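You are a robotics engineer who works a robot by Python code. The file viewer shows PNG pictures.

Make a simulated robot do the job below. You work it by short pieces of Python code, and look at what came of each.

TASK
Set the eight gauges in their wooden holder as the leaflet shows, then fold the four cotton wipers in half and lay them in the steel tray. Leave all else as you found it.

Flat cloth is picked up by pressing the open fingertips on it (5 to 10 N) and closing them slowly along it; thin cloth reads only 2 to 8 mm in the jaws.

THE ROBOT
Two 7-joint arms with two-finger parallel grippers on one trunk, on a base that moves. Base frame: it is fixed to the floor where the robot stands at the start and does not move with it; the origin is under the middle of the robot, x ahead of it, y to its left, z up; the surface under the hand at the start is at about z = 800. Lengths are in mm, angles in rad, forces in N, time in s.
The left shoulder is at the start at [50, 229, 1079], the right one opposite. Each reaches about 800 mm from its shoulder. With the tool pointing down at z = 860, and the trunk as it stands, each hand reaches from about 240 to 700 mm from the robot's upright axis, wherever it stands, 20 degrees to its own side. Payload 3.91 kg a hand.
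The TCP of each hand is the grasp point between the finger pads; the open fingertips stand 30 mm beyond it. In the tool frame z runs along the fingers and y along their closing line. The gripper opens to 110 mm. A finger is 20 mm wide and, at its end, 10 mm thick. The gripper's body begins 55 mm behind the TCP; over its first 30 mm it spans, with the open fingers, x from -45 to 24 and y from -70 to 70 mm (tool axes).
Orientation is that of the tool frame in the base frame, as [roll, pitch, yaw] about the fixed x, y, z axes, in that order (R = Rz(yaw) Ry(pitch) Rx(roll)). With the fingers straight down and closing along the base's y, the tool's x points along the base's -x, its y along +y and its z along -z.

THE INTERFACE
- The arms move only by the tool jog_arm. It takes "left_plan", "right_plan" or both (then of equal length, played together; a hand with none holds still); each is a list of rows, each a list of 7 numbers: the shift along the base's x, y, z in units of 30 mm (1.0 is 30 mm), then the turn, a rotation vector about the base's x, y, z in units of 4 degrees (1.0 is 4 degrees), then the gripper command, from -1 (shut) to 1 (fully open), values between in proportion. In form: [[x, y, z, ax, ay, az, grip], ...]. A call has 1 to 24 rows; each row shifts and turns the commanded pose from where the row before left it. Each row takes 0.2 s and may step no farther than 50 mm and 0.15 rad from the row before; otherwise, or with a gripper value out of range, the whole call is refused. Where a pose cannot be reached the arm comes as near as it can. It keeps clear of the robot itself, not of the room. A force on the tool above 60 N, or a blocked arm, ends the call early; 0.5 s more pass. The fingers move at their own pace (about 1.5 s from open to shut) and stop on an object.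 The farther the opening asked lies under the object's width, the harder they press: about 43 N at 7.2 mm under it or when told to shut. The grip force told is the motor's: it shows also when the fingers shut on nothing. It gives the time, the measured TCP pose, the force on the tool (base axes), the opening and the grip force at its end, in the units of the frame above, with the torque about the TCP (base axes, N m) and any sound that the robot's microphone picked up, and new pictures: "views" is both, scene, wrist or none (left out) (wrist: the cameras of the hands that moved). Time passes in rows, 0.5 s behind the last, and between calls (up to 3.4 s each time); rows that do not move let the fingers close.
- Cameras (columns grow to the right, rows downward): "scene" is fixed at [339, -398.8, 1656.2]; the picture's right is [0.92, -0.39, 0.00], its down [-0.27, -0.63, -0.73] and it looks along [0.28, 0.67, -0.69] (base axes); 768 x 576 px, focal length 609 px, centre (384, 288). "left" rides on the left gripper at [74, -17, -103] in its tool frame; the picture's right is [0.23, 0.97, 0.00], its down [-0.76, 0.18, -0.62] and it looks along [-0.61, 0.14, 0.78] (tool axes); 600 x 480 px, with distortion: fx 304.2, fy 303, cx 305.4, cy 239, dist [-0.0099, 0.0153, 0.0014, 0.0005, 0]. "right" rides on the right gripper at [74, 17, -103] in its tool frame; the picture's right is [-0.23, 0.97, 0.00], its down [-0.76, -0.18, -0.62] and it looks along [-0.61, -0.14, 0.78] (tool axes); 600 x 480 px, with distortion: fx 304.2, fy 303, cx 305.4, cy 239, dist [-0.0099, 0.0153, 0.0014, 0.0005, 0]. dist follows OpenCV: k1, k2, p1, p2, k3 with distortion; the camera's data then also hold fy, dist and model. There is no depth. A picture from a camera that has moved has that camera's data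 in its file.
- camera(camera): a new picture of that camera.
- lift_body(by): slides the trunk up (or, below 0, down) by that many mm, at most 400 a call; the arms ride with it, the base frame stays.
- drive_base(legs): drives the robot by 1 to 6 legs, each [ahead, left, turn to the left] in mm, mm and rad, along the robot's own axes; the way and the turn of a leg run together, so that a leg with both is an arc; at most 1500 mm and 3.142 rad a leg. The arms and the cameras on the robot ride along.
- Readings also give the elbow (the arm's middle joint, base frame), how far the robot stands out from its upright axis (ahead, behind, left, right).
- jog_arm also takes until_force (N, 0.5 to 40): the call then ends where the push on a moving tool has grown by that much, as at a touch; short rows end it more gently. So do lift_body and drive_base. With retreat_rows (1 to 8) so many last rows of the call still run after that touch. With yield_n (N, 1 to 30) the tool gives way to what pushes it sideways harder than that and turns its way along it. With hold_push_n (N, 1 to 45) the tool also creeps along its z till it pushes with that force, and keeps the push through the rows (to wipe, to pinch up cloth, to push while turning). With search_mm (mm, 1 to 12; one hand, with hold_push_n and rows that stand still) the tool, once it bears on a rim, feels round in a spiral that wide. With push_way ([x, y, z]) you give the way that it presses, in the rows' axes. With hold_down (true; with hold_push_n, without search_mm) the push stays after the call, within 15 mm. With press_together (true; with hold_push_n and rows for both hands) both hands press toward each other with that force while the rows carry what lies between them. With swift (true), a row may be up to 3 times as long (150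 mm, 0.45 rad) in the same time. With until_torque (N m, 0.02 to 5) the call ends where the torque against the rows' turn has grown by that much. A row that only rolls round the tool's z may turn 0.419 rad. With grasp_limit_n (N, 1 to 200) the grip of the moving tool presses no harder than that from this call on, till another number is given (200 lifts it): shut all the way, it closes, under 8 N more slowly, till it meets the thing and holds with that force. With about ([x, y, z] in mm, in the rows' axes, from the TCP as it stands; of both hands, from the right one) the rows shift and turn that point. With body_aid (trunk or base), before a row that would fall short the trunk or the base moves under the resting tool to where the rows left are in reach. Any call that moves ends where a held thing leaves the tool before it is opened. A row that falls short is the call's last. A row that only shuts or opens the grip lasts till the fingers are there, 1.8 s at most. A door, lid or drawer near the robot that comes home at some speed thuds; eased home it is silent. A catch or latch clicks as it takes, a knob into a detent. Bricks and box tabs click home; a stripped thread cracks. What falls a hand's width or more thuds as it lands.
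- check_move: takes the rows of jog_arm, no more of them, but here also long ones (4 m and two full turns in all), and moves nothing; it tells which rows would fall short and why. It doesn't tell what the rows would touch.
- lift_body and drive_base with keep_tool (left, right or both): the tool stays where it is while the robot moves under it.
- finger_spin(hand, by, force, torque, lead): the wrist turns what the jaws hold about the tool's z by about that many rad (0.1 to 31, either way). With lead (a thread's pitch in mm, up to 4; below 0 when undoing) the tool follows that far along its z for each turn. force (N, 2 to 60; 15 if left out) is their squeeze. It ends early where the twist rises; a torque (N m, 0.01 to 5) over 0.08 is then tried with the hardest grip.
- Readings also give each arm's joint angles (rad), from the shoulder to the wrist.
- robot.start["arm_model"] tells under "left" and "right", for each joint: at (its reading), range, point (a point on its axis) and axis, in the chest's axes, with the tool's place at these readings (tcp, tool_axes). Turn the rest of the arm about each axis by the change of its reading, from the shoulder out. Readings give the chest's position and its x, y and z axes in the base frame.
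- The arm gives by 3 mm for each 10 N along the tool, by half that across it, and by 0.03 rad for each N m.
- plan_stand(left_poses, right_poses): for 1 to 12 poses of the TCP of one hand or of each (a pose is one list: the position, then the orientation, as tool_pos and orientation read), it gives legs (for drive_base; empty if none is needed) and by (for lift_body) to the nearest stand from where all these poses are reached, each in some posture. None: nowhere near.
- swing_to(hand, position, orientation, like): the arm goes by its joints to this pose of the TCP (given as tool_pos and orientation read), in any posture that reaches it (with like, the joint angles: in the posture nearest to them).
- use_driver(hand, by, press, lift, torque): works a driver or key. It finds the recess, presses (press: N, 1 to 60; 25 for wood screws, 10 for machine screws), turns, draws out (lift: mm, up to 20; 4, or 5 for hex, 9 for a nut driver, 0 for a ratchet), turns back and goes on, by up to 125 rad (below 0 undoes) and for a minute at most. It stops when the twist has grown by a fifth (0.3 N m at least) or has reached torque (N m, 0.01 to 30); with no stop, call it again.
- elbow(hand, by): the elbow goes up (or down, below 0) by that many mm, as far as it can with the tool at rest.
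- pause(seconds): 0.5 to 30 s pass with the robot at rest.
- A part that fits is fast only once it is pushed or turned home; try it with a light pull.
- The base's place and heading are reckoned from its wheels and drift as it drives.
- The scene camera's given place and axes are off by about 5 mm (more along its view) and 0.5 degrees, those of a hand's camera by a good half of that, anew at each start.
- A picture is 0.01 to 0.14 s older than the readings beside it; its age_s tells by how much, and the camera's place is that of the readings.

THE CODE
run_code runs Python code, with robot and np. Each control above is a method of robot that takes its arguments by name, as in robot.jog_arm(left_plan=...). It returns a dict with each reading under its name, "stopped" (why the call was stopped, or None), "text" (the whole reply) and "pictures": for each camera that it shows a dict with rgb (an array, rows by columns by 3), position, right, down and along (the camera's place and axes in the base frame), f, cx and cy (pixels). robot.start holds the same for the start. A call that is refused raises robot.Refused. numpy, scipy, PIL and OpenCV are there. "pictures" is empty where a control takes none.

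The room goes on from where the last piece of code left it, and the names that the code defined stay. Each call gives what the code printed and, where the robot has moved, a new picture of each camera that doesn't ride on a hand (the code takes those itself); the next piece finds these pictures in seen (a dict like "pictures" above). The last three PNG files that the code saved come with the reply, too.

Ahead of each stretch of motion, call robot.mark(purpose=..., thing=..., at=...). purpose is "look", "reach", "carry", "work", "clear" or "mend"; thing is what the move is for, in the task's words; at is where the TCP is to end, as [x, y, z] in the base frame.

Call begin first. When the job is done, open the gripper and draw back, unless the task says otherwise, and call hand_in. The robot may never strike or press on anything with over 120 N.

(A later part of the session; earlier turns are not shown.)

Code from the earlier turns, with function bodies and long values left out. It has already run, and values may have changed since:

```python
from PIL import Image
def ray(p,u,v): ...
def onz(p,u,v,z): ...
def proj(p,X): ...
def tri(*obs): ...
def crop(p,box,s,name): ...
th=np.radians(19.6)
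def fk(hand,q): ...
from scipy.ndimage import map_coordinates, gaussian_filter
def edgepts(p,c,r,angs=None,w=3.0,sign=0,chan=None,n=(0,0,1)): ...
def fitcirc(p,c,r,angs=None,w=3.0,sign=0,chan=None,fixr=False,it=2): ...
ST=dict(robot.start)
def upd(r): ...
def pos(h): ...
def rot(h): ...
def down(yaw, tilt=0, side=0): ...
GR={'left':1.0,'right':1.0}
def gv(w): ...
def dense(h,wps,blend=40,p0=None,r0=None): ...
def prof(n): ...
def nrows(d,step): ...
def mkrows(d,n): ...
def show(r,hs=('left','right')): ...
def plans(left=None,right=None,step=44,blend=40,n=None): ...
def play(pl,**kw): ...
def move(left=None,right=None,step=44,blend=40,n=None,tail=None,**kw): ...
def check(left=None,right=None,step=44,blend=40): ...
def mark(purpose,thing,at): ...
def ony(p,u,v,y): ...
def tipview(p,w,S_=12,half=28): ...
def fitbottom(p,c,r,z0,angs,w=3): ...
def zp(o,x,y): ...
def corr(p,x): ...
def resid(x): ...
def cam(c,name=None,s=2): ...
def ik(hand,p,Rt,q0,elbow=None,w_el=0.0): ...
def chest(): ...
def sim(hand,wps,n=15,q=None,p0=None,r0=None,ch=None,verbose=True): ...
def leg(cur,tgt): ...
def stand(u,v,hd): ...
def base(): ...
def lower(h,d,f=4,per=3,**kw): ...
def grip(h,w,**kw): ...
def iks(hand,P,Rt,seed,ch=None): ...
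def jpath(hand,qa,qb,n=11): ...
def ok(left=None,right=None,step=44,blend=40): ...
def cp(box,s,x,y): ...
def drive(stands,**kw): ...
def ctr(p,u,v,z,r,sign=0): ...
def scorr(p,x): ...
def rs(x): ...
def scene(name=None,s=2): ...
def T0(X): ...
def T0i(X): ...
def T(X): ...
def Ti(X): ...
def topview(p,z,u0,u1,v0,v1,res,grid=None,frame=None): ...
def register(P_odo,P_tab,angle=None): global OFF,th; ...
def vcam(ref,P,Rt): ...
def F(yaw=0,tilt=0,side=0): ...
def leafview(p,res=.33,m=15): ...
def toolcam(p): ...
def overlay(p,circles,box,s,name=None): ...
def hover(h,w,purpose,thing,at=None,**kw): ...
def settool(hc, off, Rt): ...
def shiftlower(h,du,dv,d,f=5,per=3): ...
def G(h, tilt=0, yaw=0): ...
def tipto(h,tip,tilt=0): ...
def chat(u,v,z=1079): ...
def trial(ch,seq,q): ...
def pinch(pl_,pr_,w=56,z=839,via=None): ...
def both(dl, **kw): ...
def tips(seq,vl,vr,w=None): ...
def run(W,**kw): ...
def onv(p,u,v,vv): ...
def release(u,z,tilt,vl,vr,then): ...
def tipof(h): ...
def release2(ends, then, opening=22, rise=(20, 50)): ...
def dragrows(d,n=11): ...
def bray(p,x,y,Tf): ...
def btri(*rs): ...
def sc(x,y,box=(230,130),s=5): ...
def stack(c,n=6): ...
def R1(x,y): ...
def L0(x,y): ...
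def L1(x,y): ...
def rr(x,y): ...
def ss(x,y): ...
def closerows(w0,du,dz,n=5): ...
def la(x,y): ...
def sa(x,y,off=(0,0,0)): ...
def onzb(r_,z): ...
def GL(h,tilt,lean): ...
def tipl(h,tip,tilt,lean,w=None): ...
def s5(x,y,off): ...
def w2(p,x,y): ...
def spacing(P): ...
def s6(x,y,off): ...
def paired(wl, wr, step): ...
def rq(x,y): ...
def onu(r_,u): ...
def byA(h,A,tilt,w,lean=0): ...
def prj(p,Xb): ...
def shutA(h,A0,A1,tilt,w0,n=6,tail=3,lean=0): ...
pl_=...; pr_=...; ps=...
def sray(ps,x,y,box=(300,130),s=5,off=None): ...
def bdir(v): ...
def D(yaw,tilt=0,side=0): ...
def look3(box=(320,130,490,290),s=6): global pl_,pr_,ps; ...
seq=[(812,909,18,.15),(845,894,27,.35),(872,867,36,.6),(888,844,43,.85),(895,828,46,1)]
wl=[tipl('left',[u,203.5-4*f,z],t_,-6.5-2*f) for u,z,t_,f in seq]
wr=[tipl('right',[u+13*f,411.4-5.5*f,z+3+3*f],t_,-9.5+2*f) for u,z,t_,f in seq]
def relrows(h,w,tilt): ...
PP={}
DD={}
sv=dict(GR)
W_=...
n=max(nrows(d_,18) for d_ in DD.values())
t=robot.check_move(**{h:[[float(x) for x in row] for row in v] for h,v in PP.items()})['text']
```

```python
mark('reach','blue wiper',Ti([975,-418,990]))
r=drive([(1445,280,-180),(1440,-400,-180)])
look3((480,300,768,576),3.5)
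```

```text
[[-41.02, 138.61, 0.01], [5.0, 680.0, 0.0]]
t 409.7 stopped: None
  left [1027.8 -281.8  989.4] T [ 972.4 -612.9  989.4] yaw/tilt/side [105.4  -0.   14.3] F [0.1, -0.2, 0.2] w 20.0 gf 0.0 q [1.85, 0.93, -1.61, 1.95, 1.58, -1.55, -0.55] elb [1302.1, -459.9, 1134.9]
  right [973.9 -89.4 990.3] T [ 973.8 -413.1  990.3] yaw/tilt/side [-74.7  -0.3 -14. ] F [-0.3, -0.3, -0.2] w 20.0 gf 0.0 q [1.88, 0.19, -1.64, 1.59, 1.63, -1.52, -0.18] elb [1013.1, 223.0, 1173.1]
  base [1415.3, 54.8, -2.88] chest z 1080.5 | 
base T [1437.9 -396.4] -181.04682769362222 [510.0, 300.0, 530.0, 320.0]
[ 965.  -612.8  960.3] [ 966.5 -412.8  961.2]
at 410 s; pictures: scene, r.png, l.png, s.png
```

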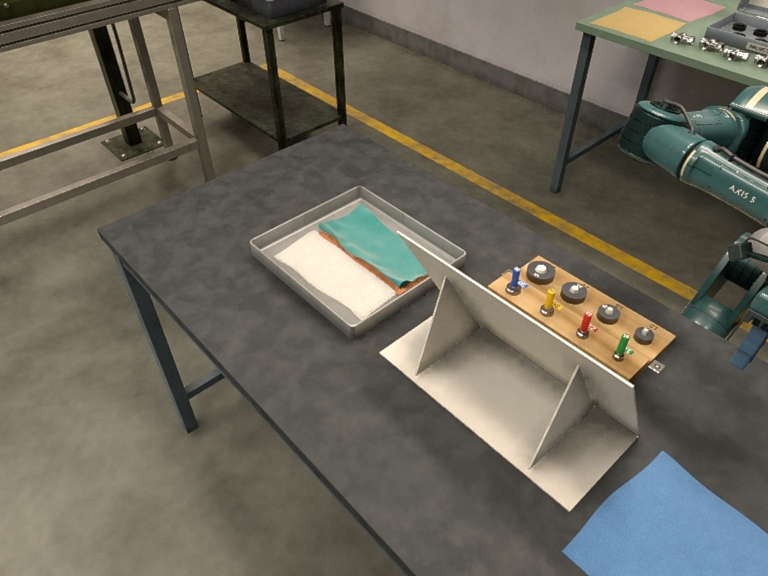

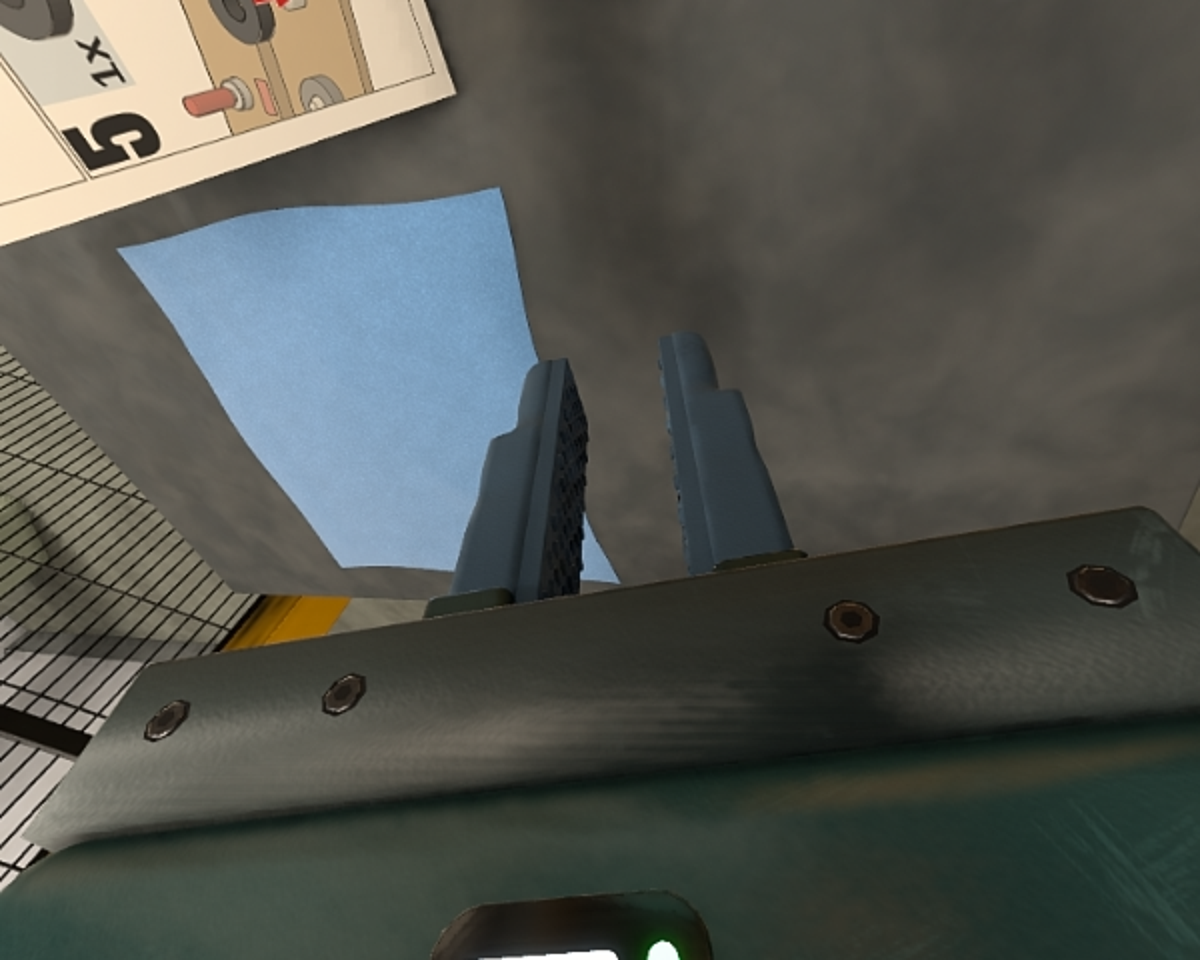

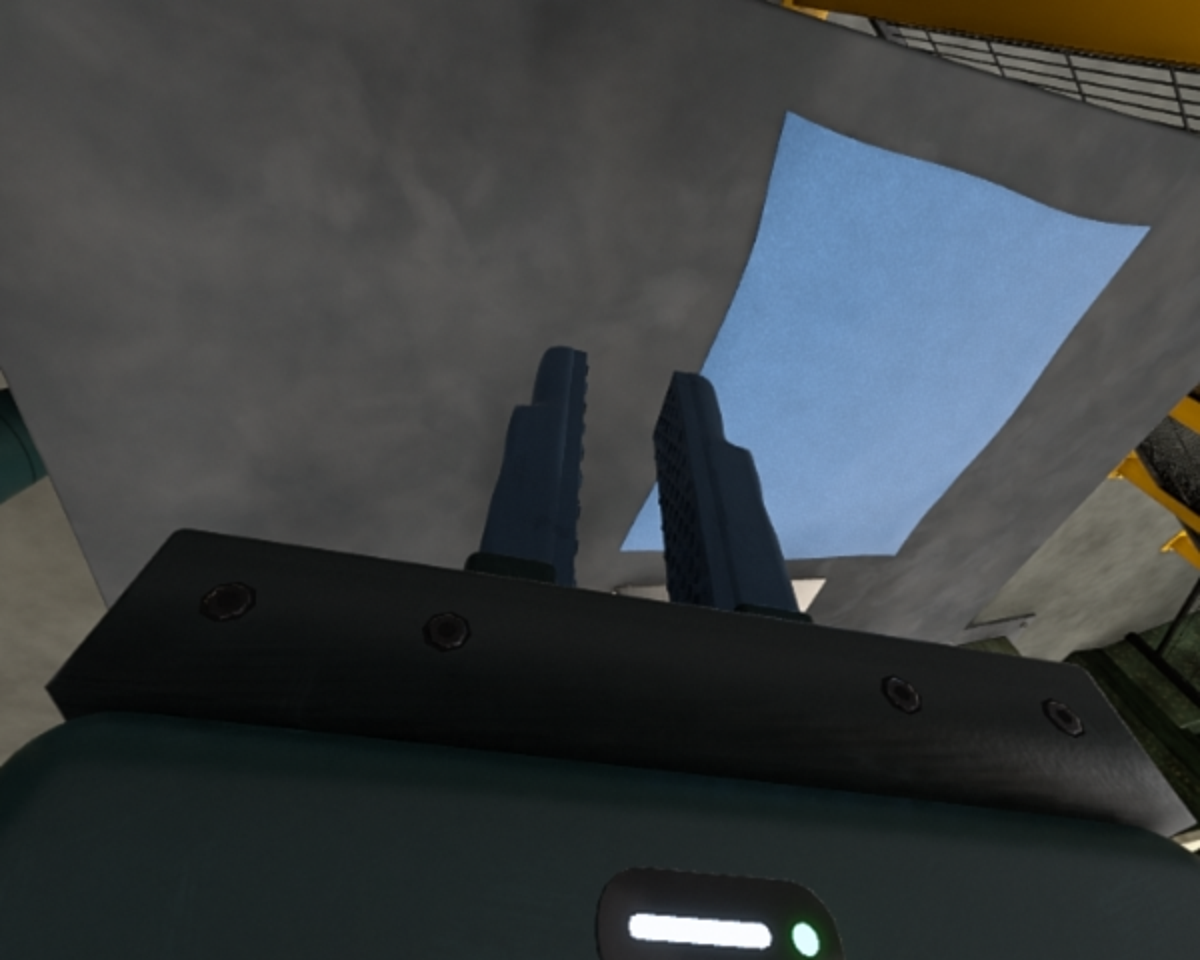

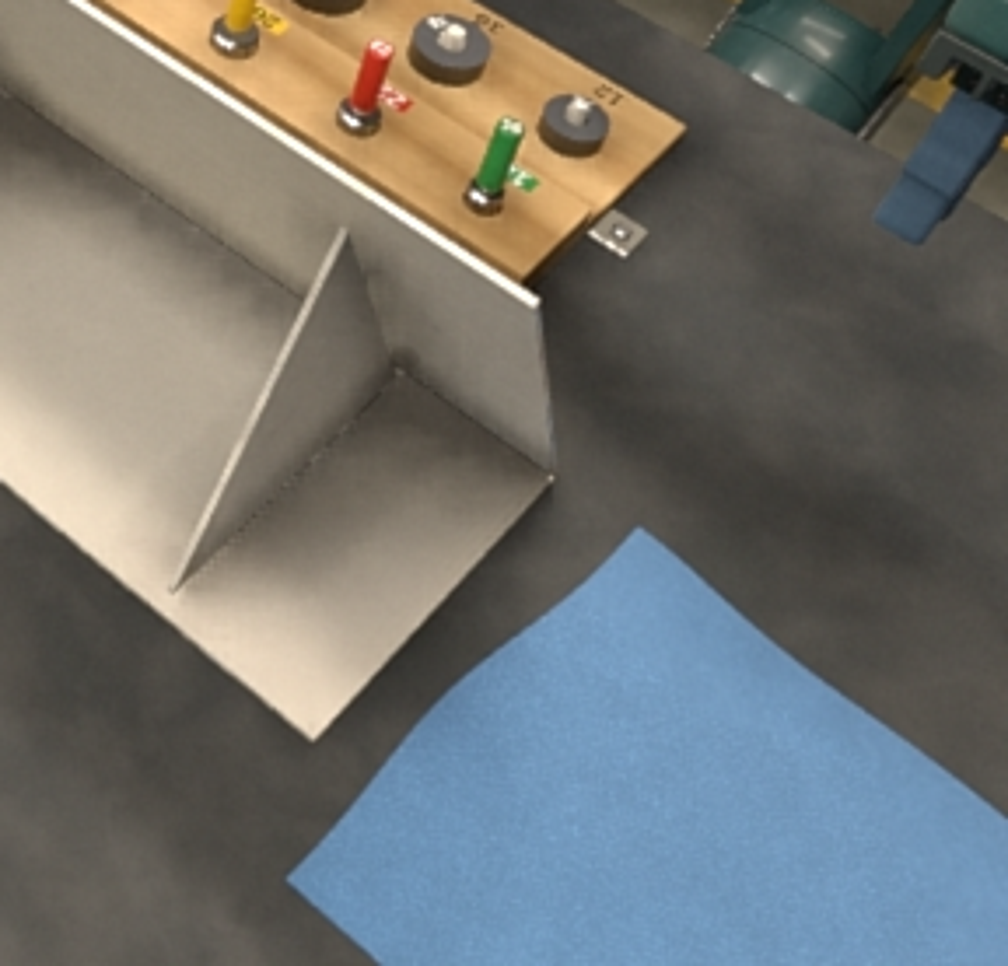

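```python
R_=dict(NR=(499,187),FR=(117,249),NL=(620,583),FL=(342,568))
L_=dict(NR=(621,550),FR=(897,555),NL=(787,111),FL=(1150,227))
for k in R_: print(k,'R',onzb(w2(pr_,*R_[k]),803).round(0),'L',onzb(w2(pl_,*L_[k]),805).round(0),btri(w2(pr_,*R_[k]),w2(pl_,*L_[k])))
print('stand corner',onzb(w2(pr_,456,95),804).round(0))
o,d=w2(pr_,0,245);nrm=np.array([260,0,150.]);P0=np.array([868,0,803.]);print('edge up',(o+d*((P0-o)@nrm)/(d@nrm)).round(0))
print('bench end',[onzb(w2(pl_,*q),804).round(0) for q in((760,0),(1198,140))])
a=topview(pl_,805,560,940,-720,-330,0.5,50);b=topview(pr_,803,560,940,-720,-330,0.5,50)
print(type(a))
a=a if isinstance(a,Image.Image) else Image.fromarray(a);b=b if isinstance(b,Image.Image) else Image.fromarray(b)
im=Image.new('RGB',(a.width*2,a.height));im.paste(a,(0,0));im.paste(b,(a.width,0));im.save('t.png')
```

```text
NR R [ 874. -394.  803.] L [ 871. -389.  805.] (array([ 874.6, -393.1,  808.2]), [1.4, 1.4])
FR R [ 623. -382.  803.] L [ 617. -373.  805.] (array([ 628.5, -381.3,  810.2]), [2.5, 2.5])
NL R [ 864. -672.  803.] L [ 861. -666.  805.] (array([ 865.1, -666. ,  808.7]), [1.6, 1.6])
FL R [ 611. -661.  803.] L [ 609. -651.  805.] (array([ 621.1, -652.3,  811.7]), [1.1, 1.1])
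stand corner [ 869. -355.  804.]
edge up [ 784. -354.  948.]
bench end [array([ 888., -699.,  804.]), array([ 621., -694.,  804.])]
<class 'numpy.ndarray'>
at 410 s; pictures: t.png
```

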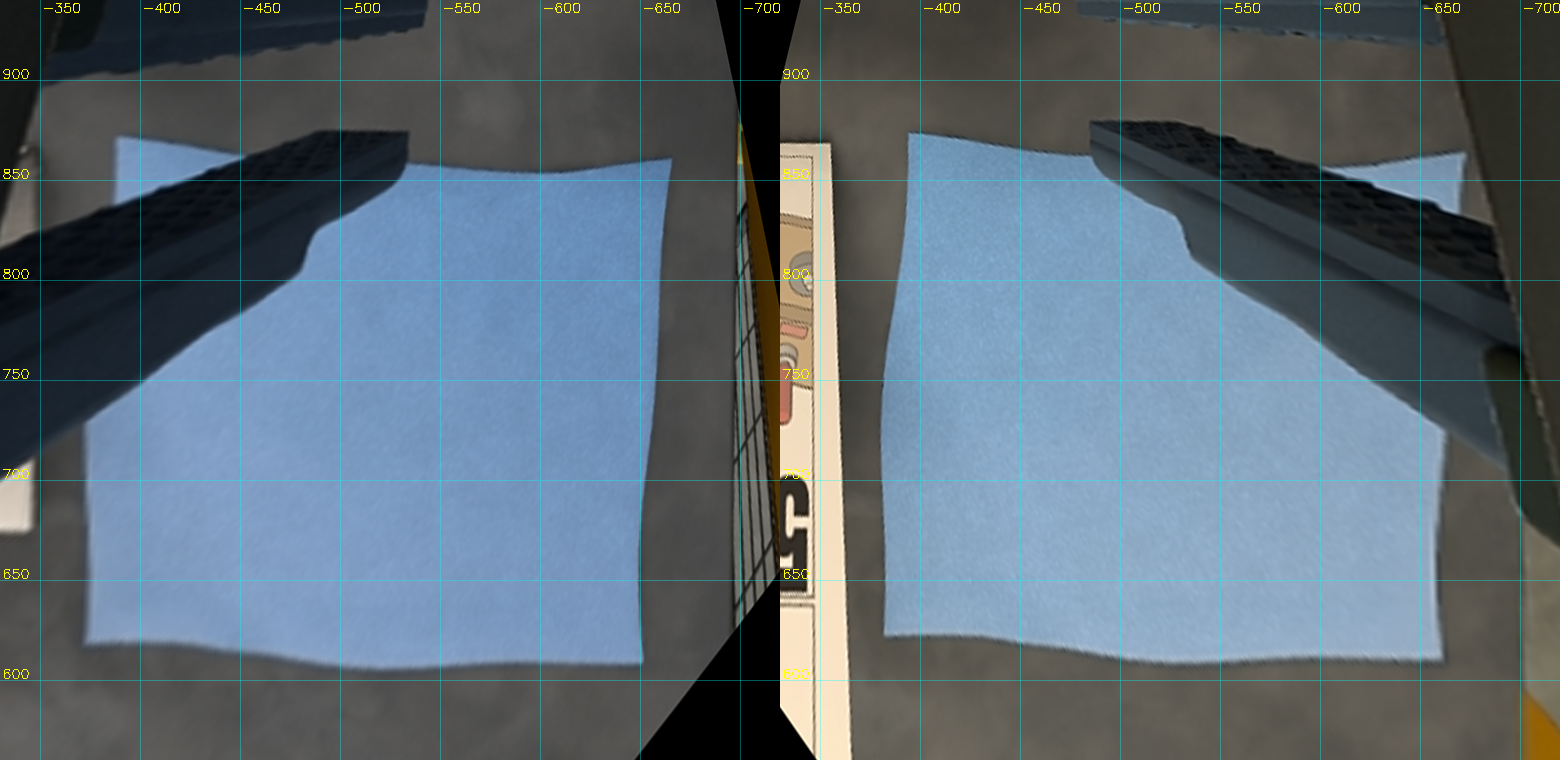

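```python
wl=[tipl('left',[890,-620,890],14,0,0),tipl('left',[838,-622,835],14,0,0),tipl('left',[832,-622,809.5],14,0,0)]
wr=[tipl('right',[900,-428,890],14,0,0),tipl('right',[852,-434,833],14,0,0),tipl('right',[846,-434,807.5],14,0,0)]
mark('reach','blue wiper',wr[-1][0])
if ok(wl,wr):
    r=move(wl,wr,step=32,blend=25)
    print(tipof('left'),tipof('right'))
    if not r['stopped']:
        PP={'left_plan':[[0]*6+[-1]]*4+dragrows((172,0),11),'right_plan':[[0]*6+[-1]]*4+dragrows((160,0),11)}
        t=robot.check_move(**{h:[[float(x) for x in row] for row in v] for h,v in PP.items()})['text'];print(t)
        if 'every row' in t:
            mark('work','blue wiper: draw it clear of the leaflet stand',pos('right')+Ti([160,0,0])-Ti([0,0,0]))
            r=play(PP,hold_push_n=5,push_way=[0,0,-1])
    look3((480,300,768,576),3.5)
```

```text
t 412.0 stopped: None
  left [ 901.7 -327.   838.6] T [ 838.8 -621.5  838.6] yaw/tilt/side [106.    0.1  14.1] F [0.1, -0.3, 0.2] w 0.0 gf 0.0 q [1.54, 0.67, -1.7, 1.35, 1.41, -1.23, -0.83] elb [1225.0, -417.0, 1069.1]
  right [ 863.7 -142.6  836.9] T [ 853.2 -433.8  836.9] yaw/tilt/side [-73.8  -0.  -13.9] F [-0.2, -0.3, 0.0] w 0.0 gf 0.0 q [1.55, -0.06, -1.77, 0.93, 1.46, -1.27, -0.55] elb [1018.9, 145.1, 1070.1]
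  base [1415.3, 55.0, -2.88] chest z 1080.4 | left joints allow a turn about the tool's z of: [2.094, -3.84] / right joints allow a turn about the tool's z of: [3.491, -2.443]
[ 831.5 -621.4  809.5] [ 846.  -433.8  807.8]
every row is in reach
t 415.5 stopped: None
  left [1065.2 -280.1  836.7] T [1008.9 -621.6  836.7] yaw/tilt/side [106.1  -0.   14.9] F [-3.4, -1.6, 5.7] w 0.0 gf 0.1 q [1.51, 1.04, -1.71, 2.13, 1.2, -1.31, -0.4] elb [1324.9, -474.0, 1067.0]
  right [1015.   -98.8  833.4] T [1010.7 -433.5  833.4] yaw/tilt/side [-74.    0.1 -14.4] F [-4.4, -1.0, 6.2] w 0.0 gf 0.1 q [1.59, 0.13, -1.79, 1.71, 1.3, -1.36, 0.04] elb [1002.0, 202.2, 1081.0]
  base [1415.3, 55.0, -2.88] chest z 1080.4 | left joints allow a turn about the tool's z of: [2.618, -3.491] / right joints allow a turn about the tool's z of: [3.316, -2.967]
[1001.2 -621.6  807.7] [1003.2 -433.5  804.3]
at 415 s; pictures: scene, r.png, l.png, s.png
```

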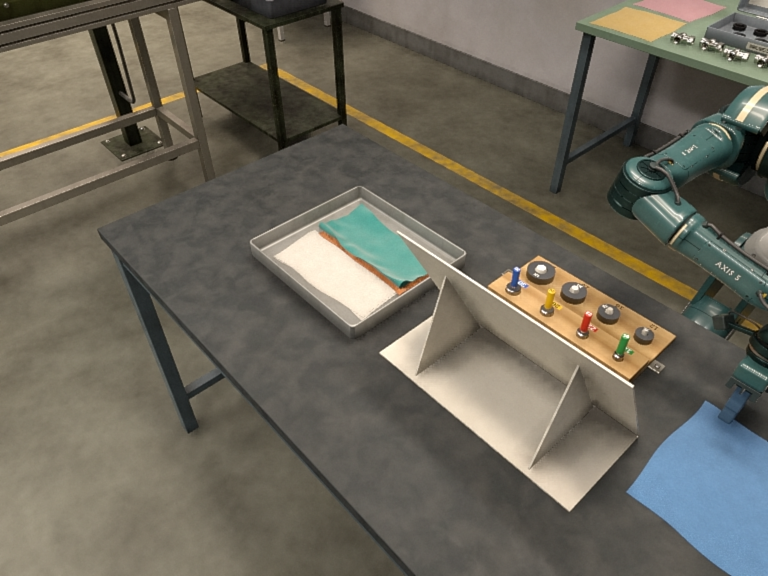

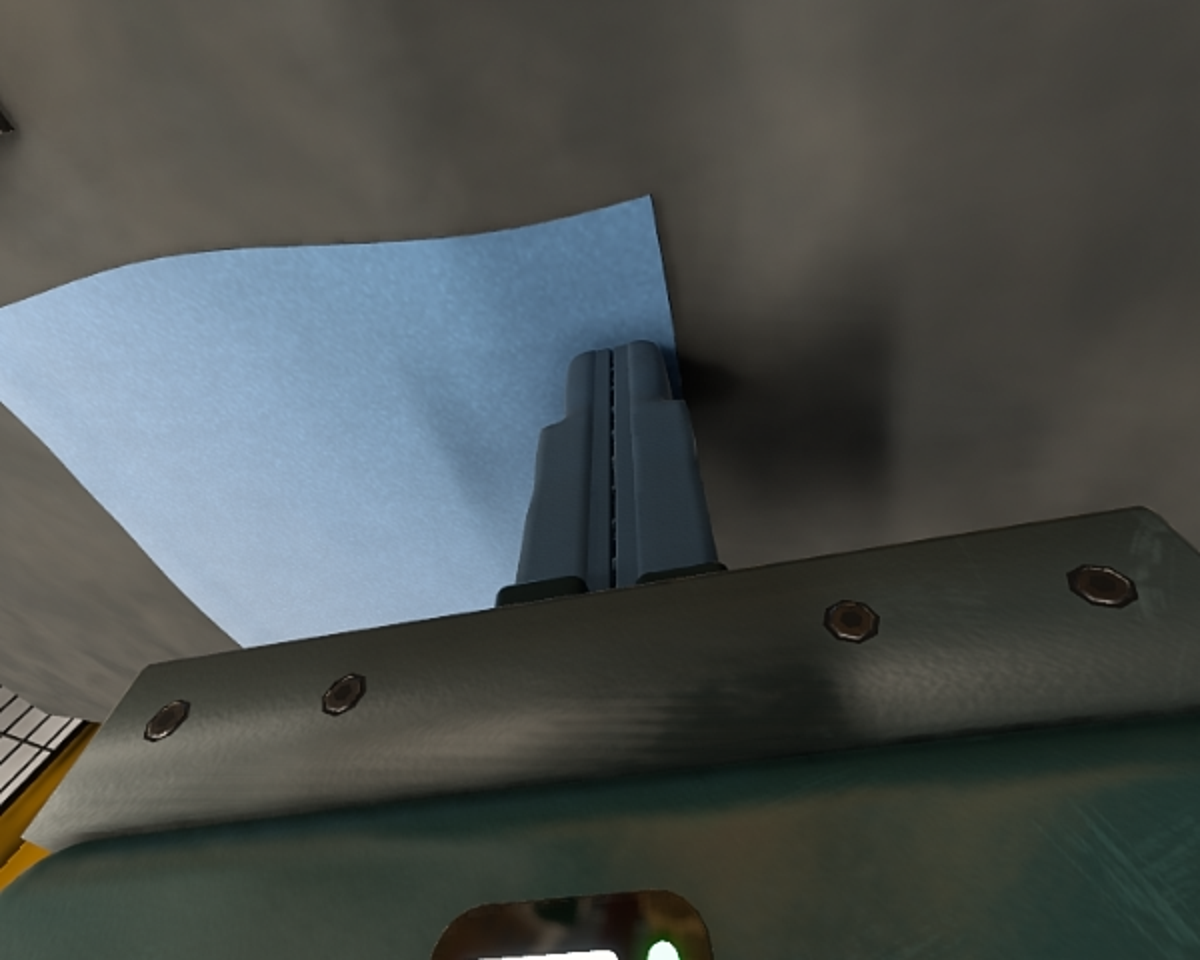

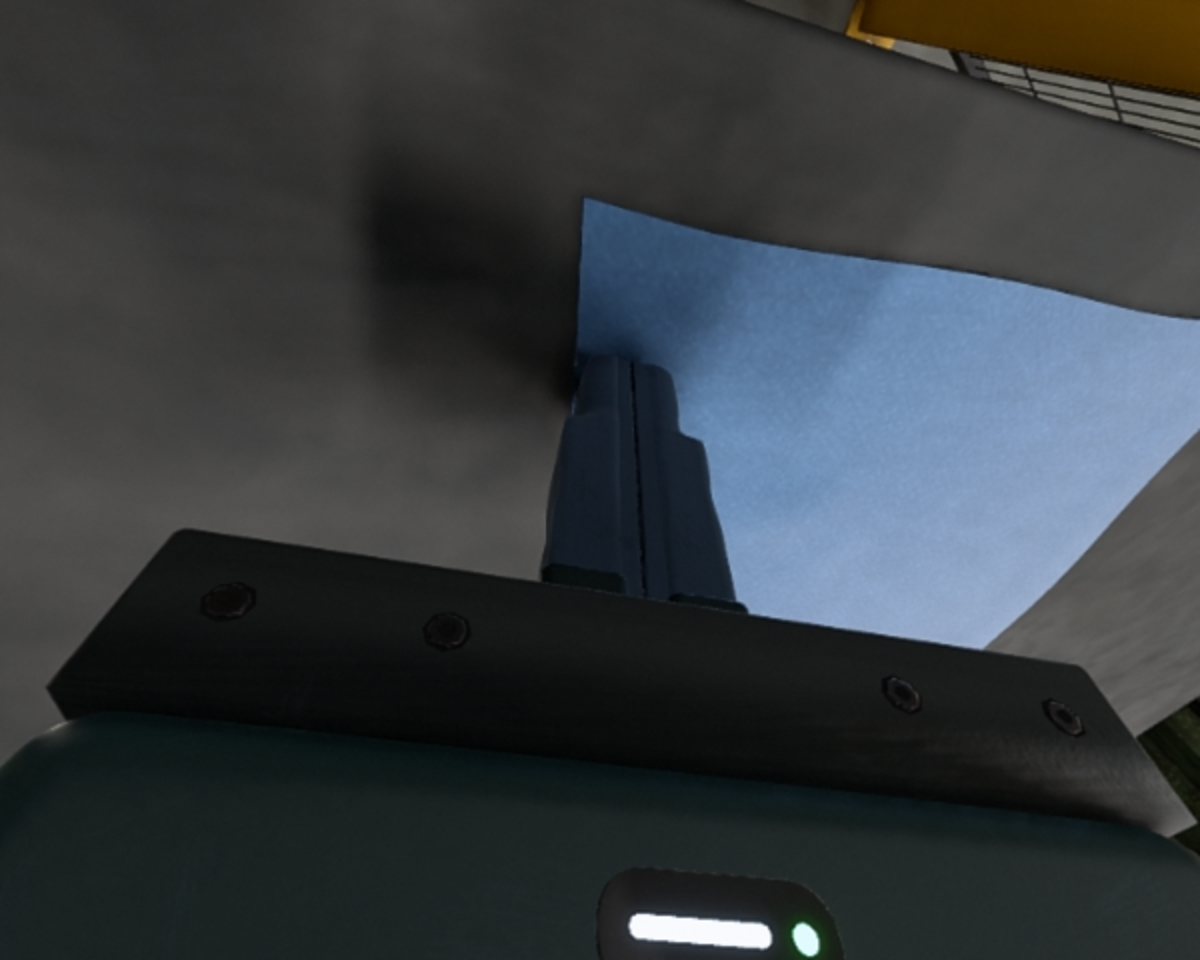

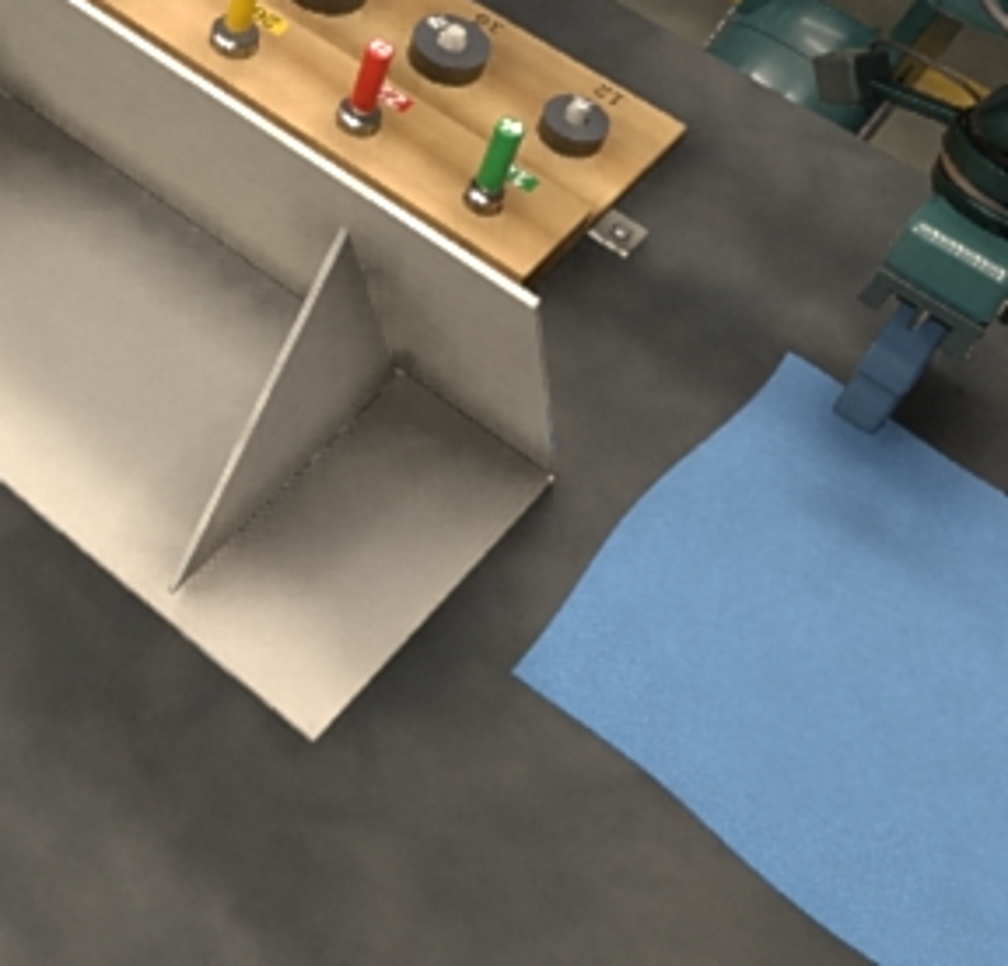

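```python
wl=[tipl('left',[1000,-621.5,828],13,0,0),(Ti([950,-621,890]),G('left',5),40),(Ti([900,-621,890]),G('left'),56)]
wr=[tipl('right',[1002,-433,826],13,0,0),(Ti([952,-423,890]),G('right',5),40),(Ti([902,-416,890]),G('right'),56)]
mark('reach','blue wiper: middle line',Ti([902,-416,835]))
if ok(wl,wr):
    r=move(wl,wr,step=30,blend=25)
    look3((480,300,768,576),3.5)
```

```text
t 417.5 stopped: None
  left [ 963.3 -308.4  886.8] T [ 903.1 -620.6  886.8] yaw/tilt/side [105.9  -0.2  -0.7] F [0.3, -0.4, 0.4] w 56.4 gf 0.0 q [1.6, 0.72, -1.63, 1.45, 1.61, -1.54, -0.82] elb [1236.9, -425.9, 1088.0]
  right [ 908.1 -111.1  887.5] T [ 904.6 -415.8  887.5] yaw/tilt/side [-73.9  -0.    0.6] F [0.1, -0.3, 0.3] w 56.7 gf 0.1 q [1.59, 0.03, -1.62, 1.05, 1.63, -1.54, -0.57] elb [1010.1, 170.0, 1087.0]
  base [1415.3, 55.0, -2.88] chest z 1080.6 | left joints allow a turn about the tool's z of: [2.094, -3.84] / right joints allow a turn about the tool's z of: [3.491, -2.443]
[ 903.5 -620.7  856.8] [ 904.9 -415.8  857.5]
at 418 s; pictures: scene, r.png, l.png, s.png
```

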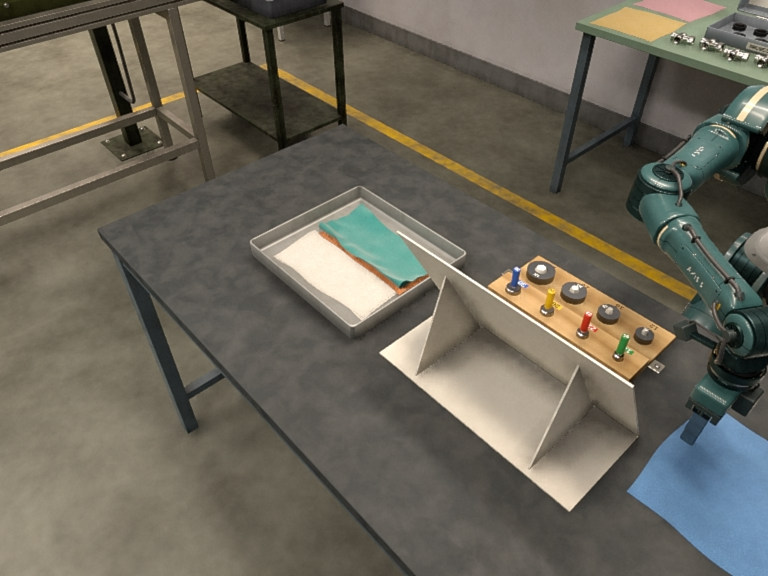

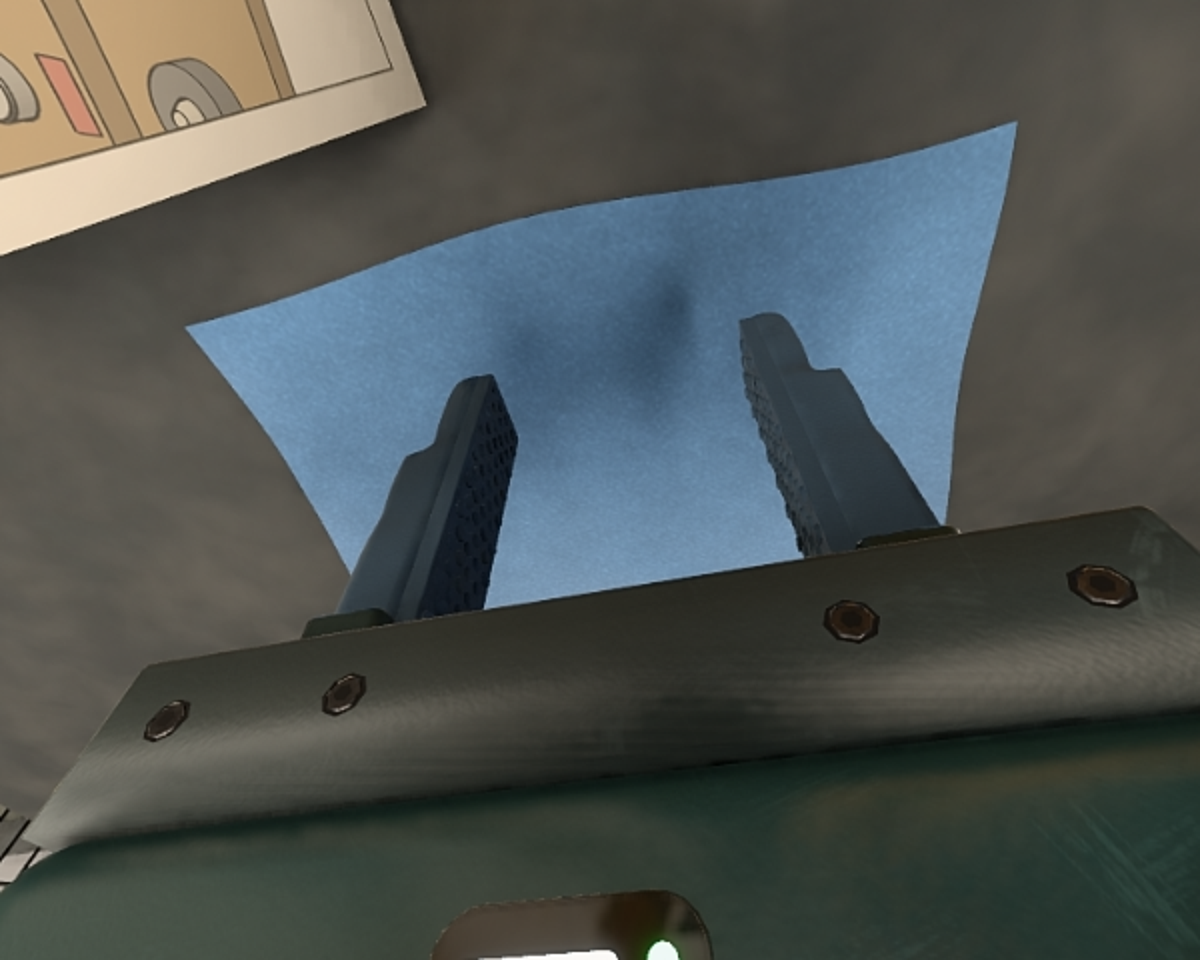

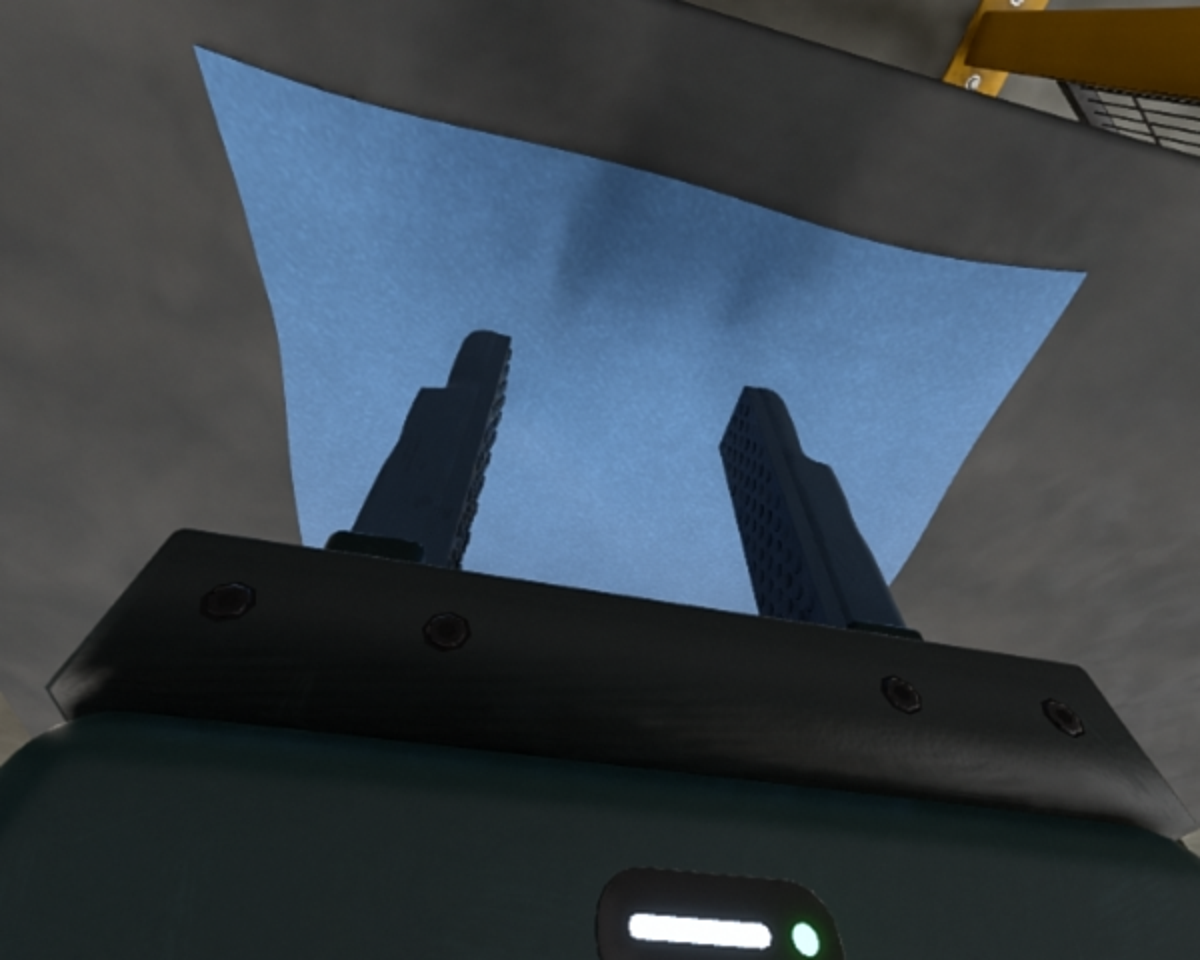

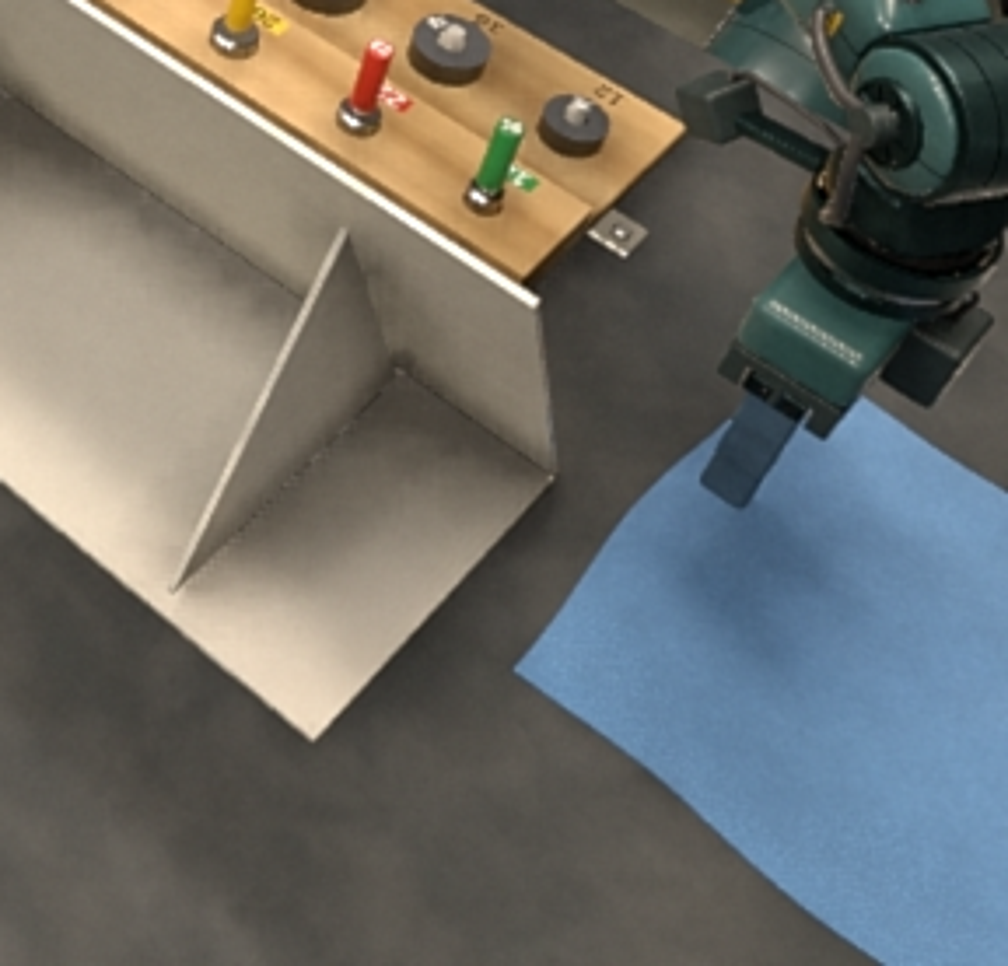

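```python
def outline(p,z,v_list,u0=740,u1=1060):
    out=[]
    for v_ in v_list:
        us=np.arange(u0,u1,0.5);px=np.array([proj(p,Ti([u,v_,z])) for u in us]).reshape(len(us),-1)[:,:2]
        okm=(px[:,0]>1)&(px[:,0]<598)&(px[:,1]>1)&(px[:,1]<478)
        img=p['rgb'].astype(float);b=map_coordinates(img[...,2],[px[:,1],px[:,0]],order=1);r_=map_coordinates(img[...,0],[px[:,1],px[:,0]],order=1)
        m=okm&(b-r_>28)&(b>95)
        if m.any(): out.append((v_,us[m].min(),us[m].max(),(us[m].min()+us[m].max())/2))
    return out
zR,zL=803,805.5
cR=[onzb(w2(pr_,*q),zR) for q in((1017,121),(185,326))];cL=[onzb(w2(pl_,*q),zL) for q in((194,45),(1087,272))]
print(np.round(cR,1),np.mean(cR,0).round(1),np.linalg.norm(cR[0]-cR[1]));print(np.round(cL,1),np.mean(cL,0).round(1),np.linalg.norm(cL[0]-cL[1]))
print('R edge mid',onzb(w2(pr_,590,204),zR).round(1),'L edge mid',onzb(w2(pl_,690,184),zL).round(1))
for o_ in outline(pr_,zR,(-400,-415,-430,-460,-500)): print('R',o_)
for o_ in outline(pl_,zL,(-640,-622,-605,-575,-540)): print('L',o_)
print(ST['left_ft_torque'],ST['right_ft_torque'])
```

```text
[[1017.1 -393.4  803. ]
 [ 769.9 -392.8  803. ]] [ 893.5 -393.1  803. ] 247.27541712552198
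[[1022.4 -663.3  805.5]
 [ 772.8 -664.4  805.5]] [ 897.6 -663.9  805.5] 249.57561422251686
R edge mid [ 903.6 -387.3  803. ] L edge mid [ 894.5 -661.   805.5]
R (-400, np.float64(770.0), np.float64(1017.0), np.float64(893.5))
R (-415, np.float64(771.0), np.float64(1016.5), np.float64(893.75))
R (-430, np.float64(771.5), np.float64(1015.5), np.float64(893.5))
R (-460, np.float64(770.0), np.float64(1012.5), np.float64(891.25))
R (-500, np.float64(766.0), np.float64(1012.5), np.float64(889.25))
L (-640, np.float64(770.5), np.float64(1018.5), np.float64(894.5))
L (-622, np.float64(769.5), np.float64(1015.5), np.float64(892.5))
L (-605, np.float64(769.0), np.float64(1013.5), np.float64(891.25))
L (-575, np.float64(765.5), np.float64(1011.0), np.float64(888.25))
L (-540, np.float64(761.5), np.float64(1012.0), np.float64(886.75))
[0.07, 0.05, 0.01] [0.04, 0.04, -0.01]
at 418 s; pictures: none, as the robot has not moved
```

```python
wl=[(Ti([893,-627,862]),G('left'),56),(Ti([893,-627,840]),G('left'),56)]
wr=[(Ti([893.6,-420,861]),G('right'),56),(Ti([893.6,-420,837.5]),G('right'),56)]
mark('reach','blue wiper: middle line',wr[-1][0])
if ok(wl,wr):
    r=move(wl,wr,step=20,blend=15)
    f0={h:(bdir(r[h+'_force']),bdir(r[h+'_ft_torque'])) for h in('left','right')}
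    rows=[[0]*6+[gv(56)]]*6
    r=play({'left_plan':rows,'right_plan':rows},hold_push_n=8)
    for h in f0:
        print(h,'free',np.round(f0[h],2).tolist(),'pressed',bdir(r[h+'_force']).round(2),bdir(r[h+'_ft_torque']).round(2),bdir(r[h+'_mean force']).round(2),tipof(h))
```

```text
t 418.8 stopped: None
  left [ 954.9 -318.1  839.9] T [ 892.4 -627.6  839.9] yaw/tilt/side [106.    0.2  -0.3] F [0.2, -0.3, 0.2] w 56.4 gf 0.1 q [1.52, 0.7, -1.65, 1.39, 1.56, -1.46, -0.87] elb [1234.0, -424.0, 1065.1]
  right [ 898.9 -118.4  837. ] T [ 893.7 -420.2  837. ] yaw/tilt/side [-73.9  -0.   -0.2] F [-0.1, -0.1, 0.5] w 56.7 gf 0.1 q [1.53, -0.02, -1.7, 0.96, 1.61, -1.44, -0.61] elb [1014.8, 157.0, 1063.0]
  base [1415.3, 55.0, -2.88] chest z 1078.3 | left joints allow a turn about the tool's z of: [2.094, -3.84] / right joints allow a turn about the tool's z of: [3.491, -2.269]
t 420.5 stopped: None
  left [ 955.1 -318.   835.8] T [ 892.6 -627.6  835.8] yaw/tilt/side [106.   -0.    0.1] F [2.1, -0.8, 8.0] w 56.2 gf 0.1 q [1.51, 0.7, -1.65, 1.39, 1.55, -1.45, -0.86] elb [1234.0, -423.9, 1062.0]
  right [ 897.4 -118.3  831.6] T [ 892.3 -419.7  831.6] yaw/tilt/side [-74.    0.2  -0.2] F [-3.6, -1.3, 8.6] w 55.6 gf 0.0 q [1.52, -0.02, -1.69, 0.94, 1.6, -1.44, -0.62] elb [1016.1, 154.9, 1058.9]
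  base [1415.2, 54.9, -2.88] chest z 1078.2 | left joints allow a turn about the tool's z of: [2.094, -3.84] / right joints allow a turn about the tool's z of: [3.491, -2.269]
left free [[0.11, -0.34, 0.2], [0.05, 0.03, 0.01]] pressed [ 1.8 -1.4  8. ] [0.  0.1 0. ] [ 1.  -1.   6.1] [ 892.5 -627.6  805.8]
right free [[-0.12, -0.07, 0.5], [0.02, -0.03, -0.01]] pressed [-3.8 -0.3  8.6] [ 0.1 -0.1 -0. ] [-0.5 -0.1  5.8] [ 892.2 -419.8  801.6]
at 421 s; pictures: scene
```

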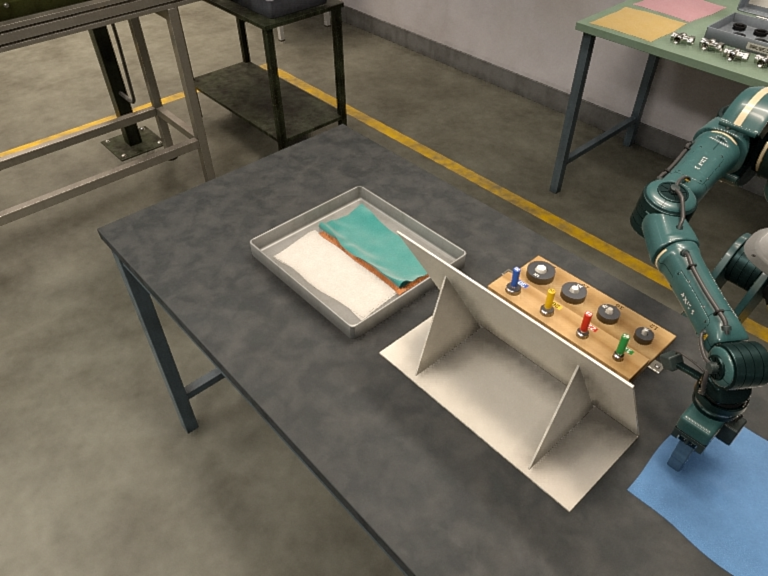

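```python
for h in('left','right'):
    Fq=bdir(ST[h+'_force'])-f0[h][0];Tq=bdir(ST[h+'_ft_torque'])-f0[h][1]
    ru=(-0.030*Fq[0]-Tq[1])/Fq[2]*1000
    print(h,Fq.round(2).tolist(),Tq.round(3).tolist(),'centre of pressure u',round(ru,1))
look3((480,300,768,576),3.5)
```

```text
left [1.69, -1.01, 7.8] [-0.027, 0.049, 0.02] centre of pressure u -12.8
right [-3.7, -0.19, 8.1] [0.055, -0.099, 0.0] centre of pressure u 25.9
[ 892.5 -627.6  805.8] [ 892.2 -419.8  801.6]
at 421 s; pictures: r.png, l.png, s.png
```

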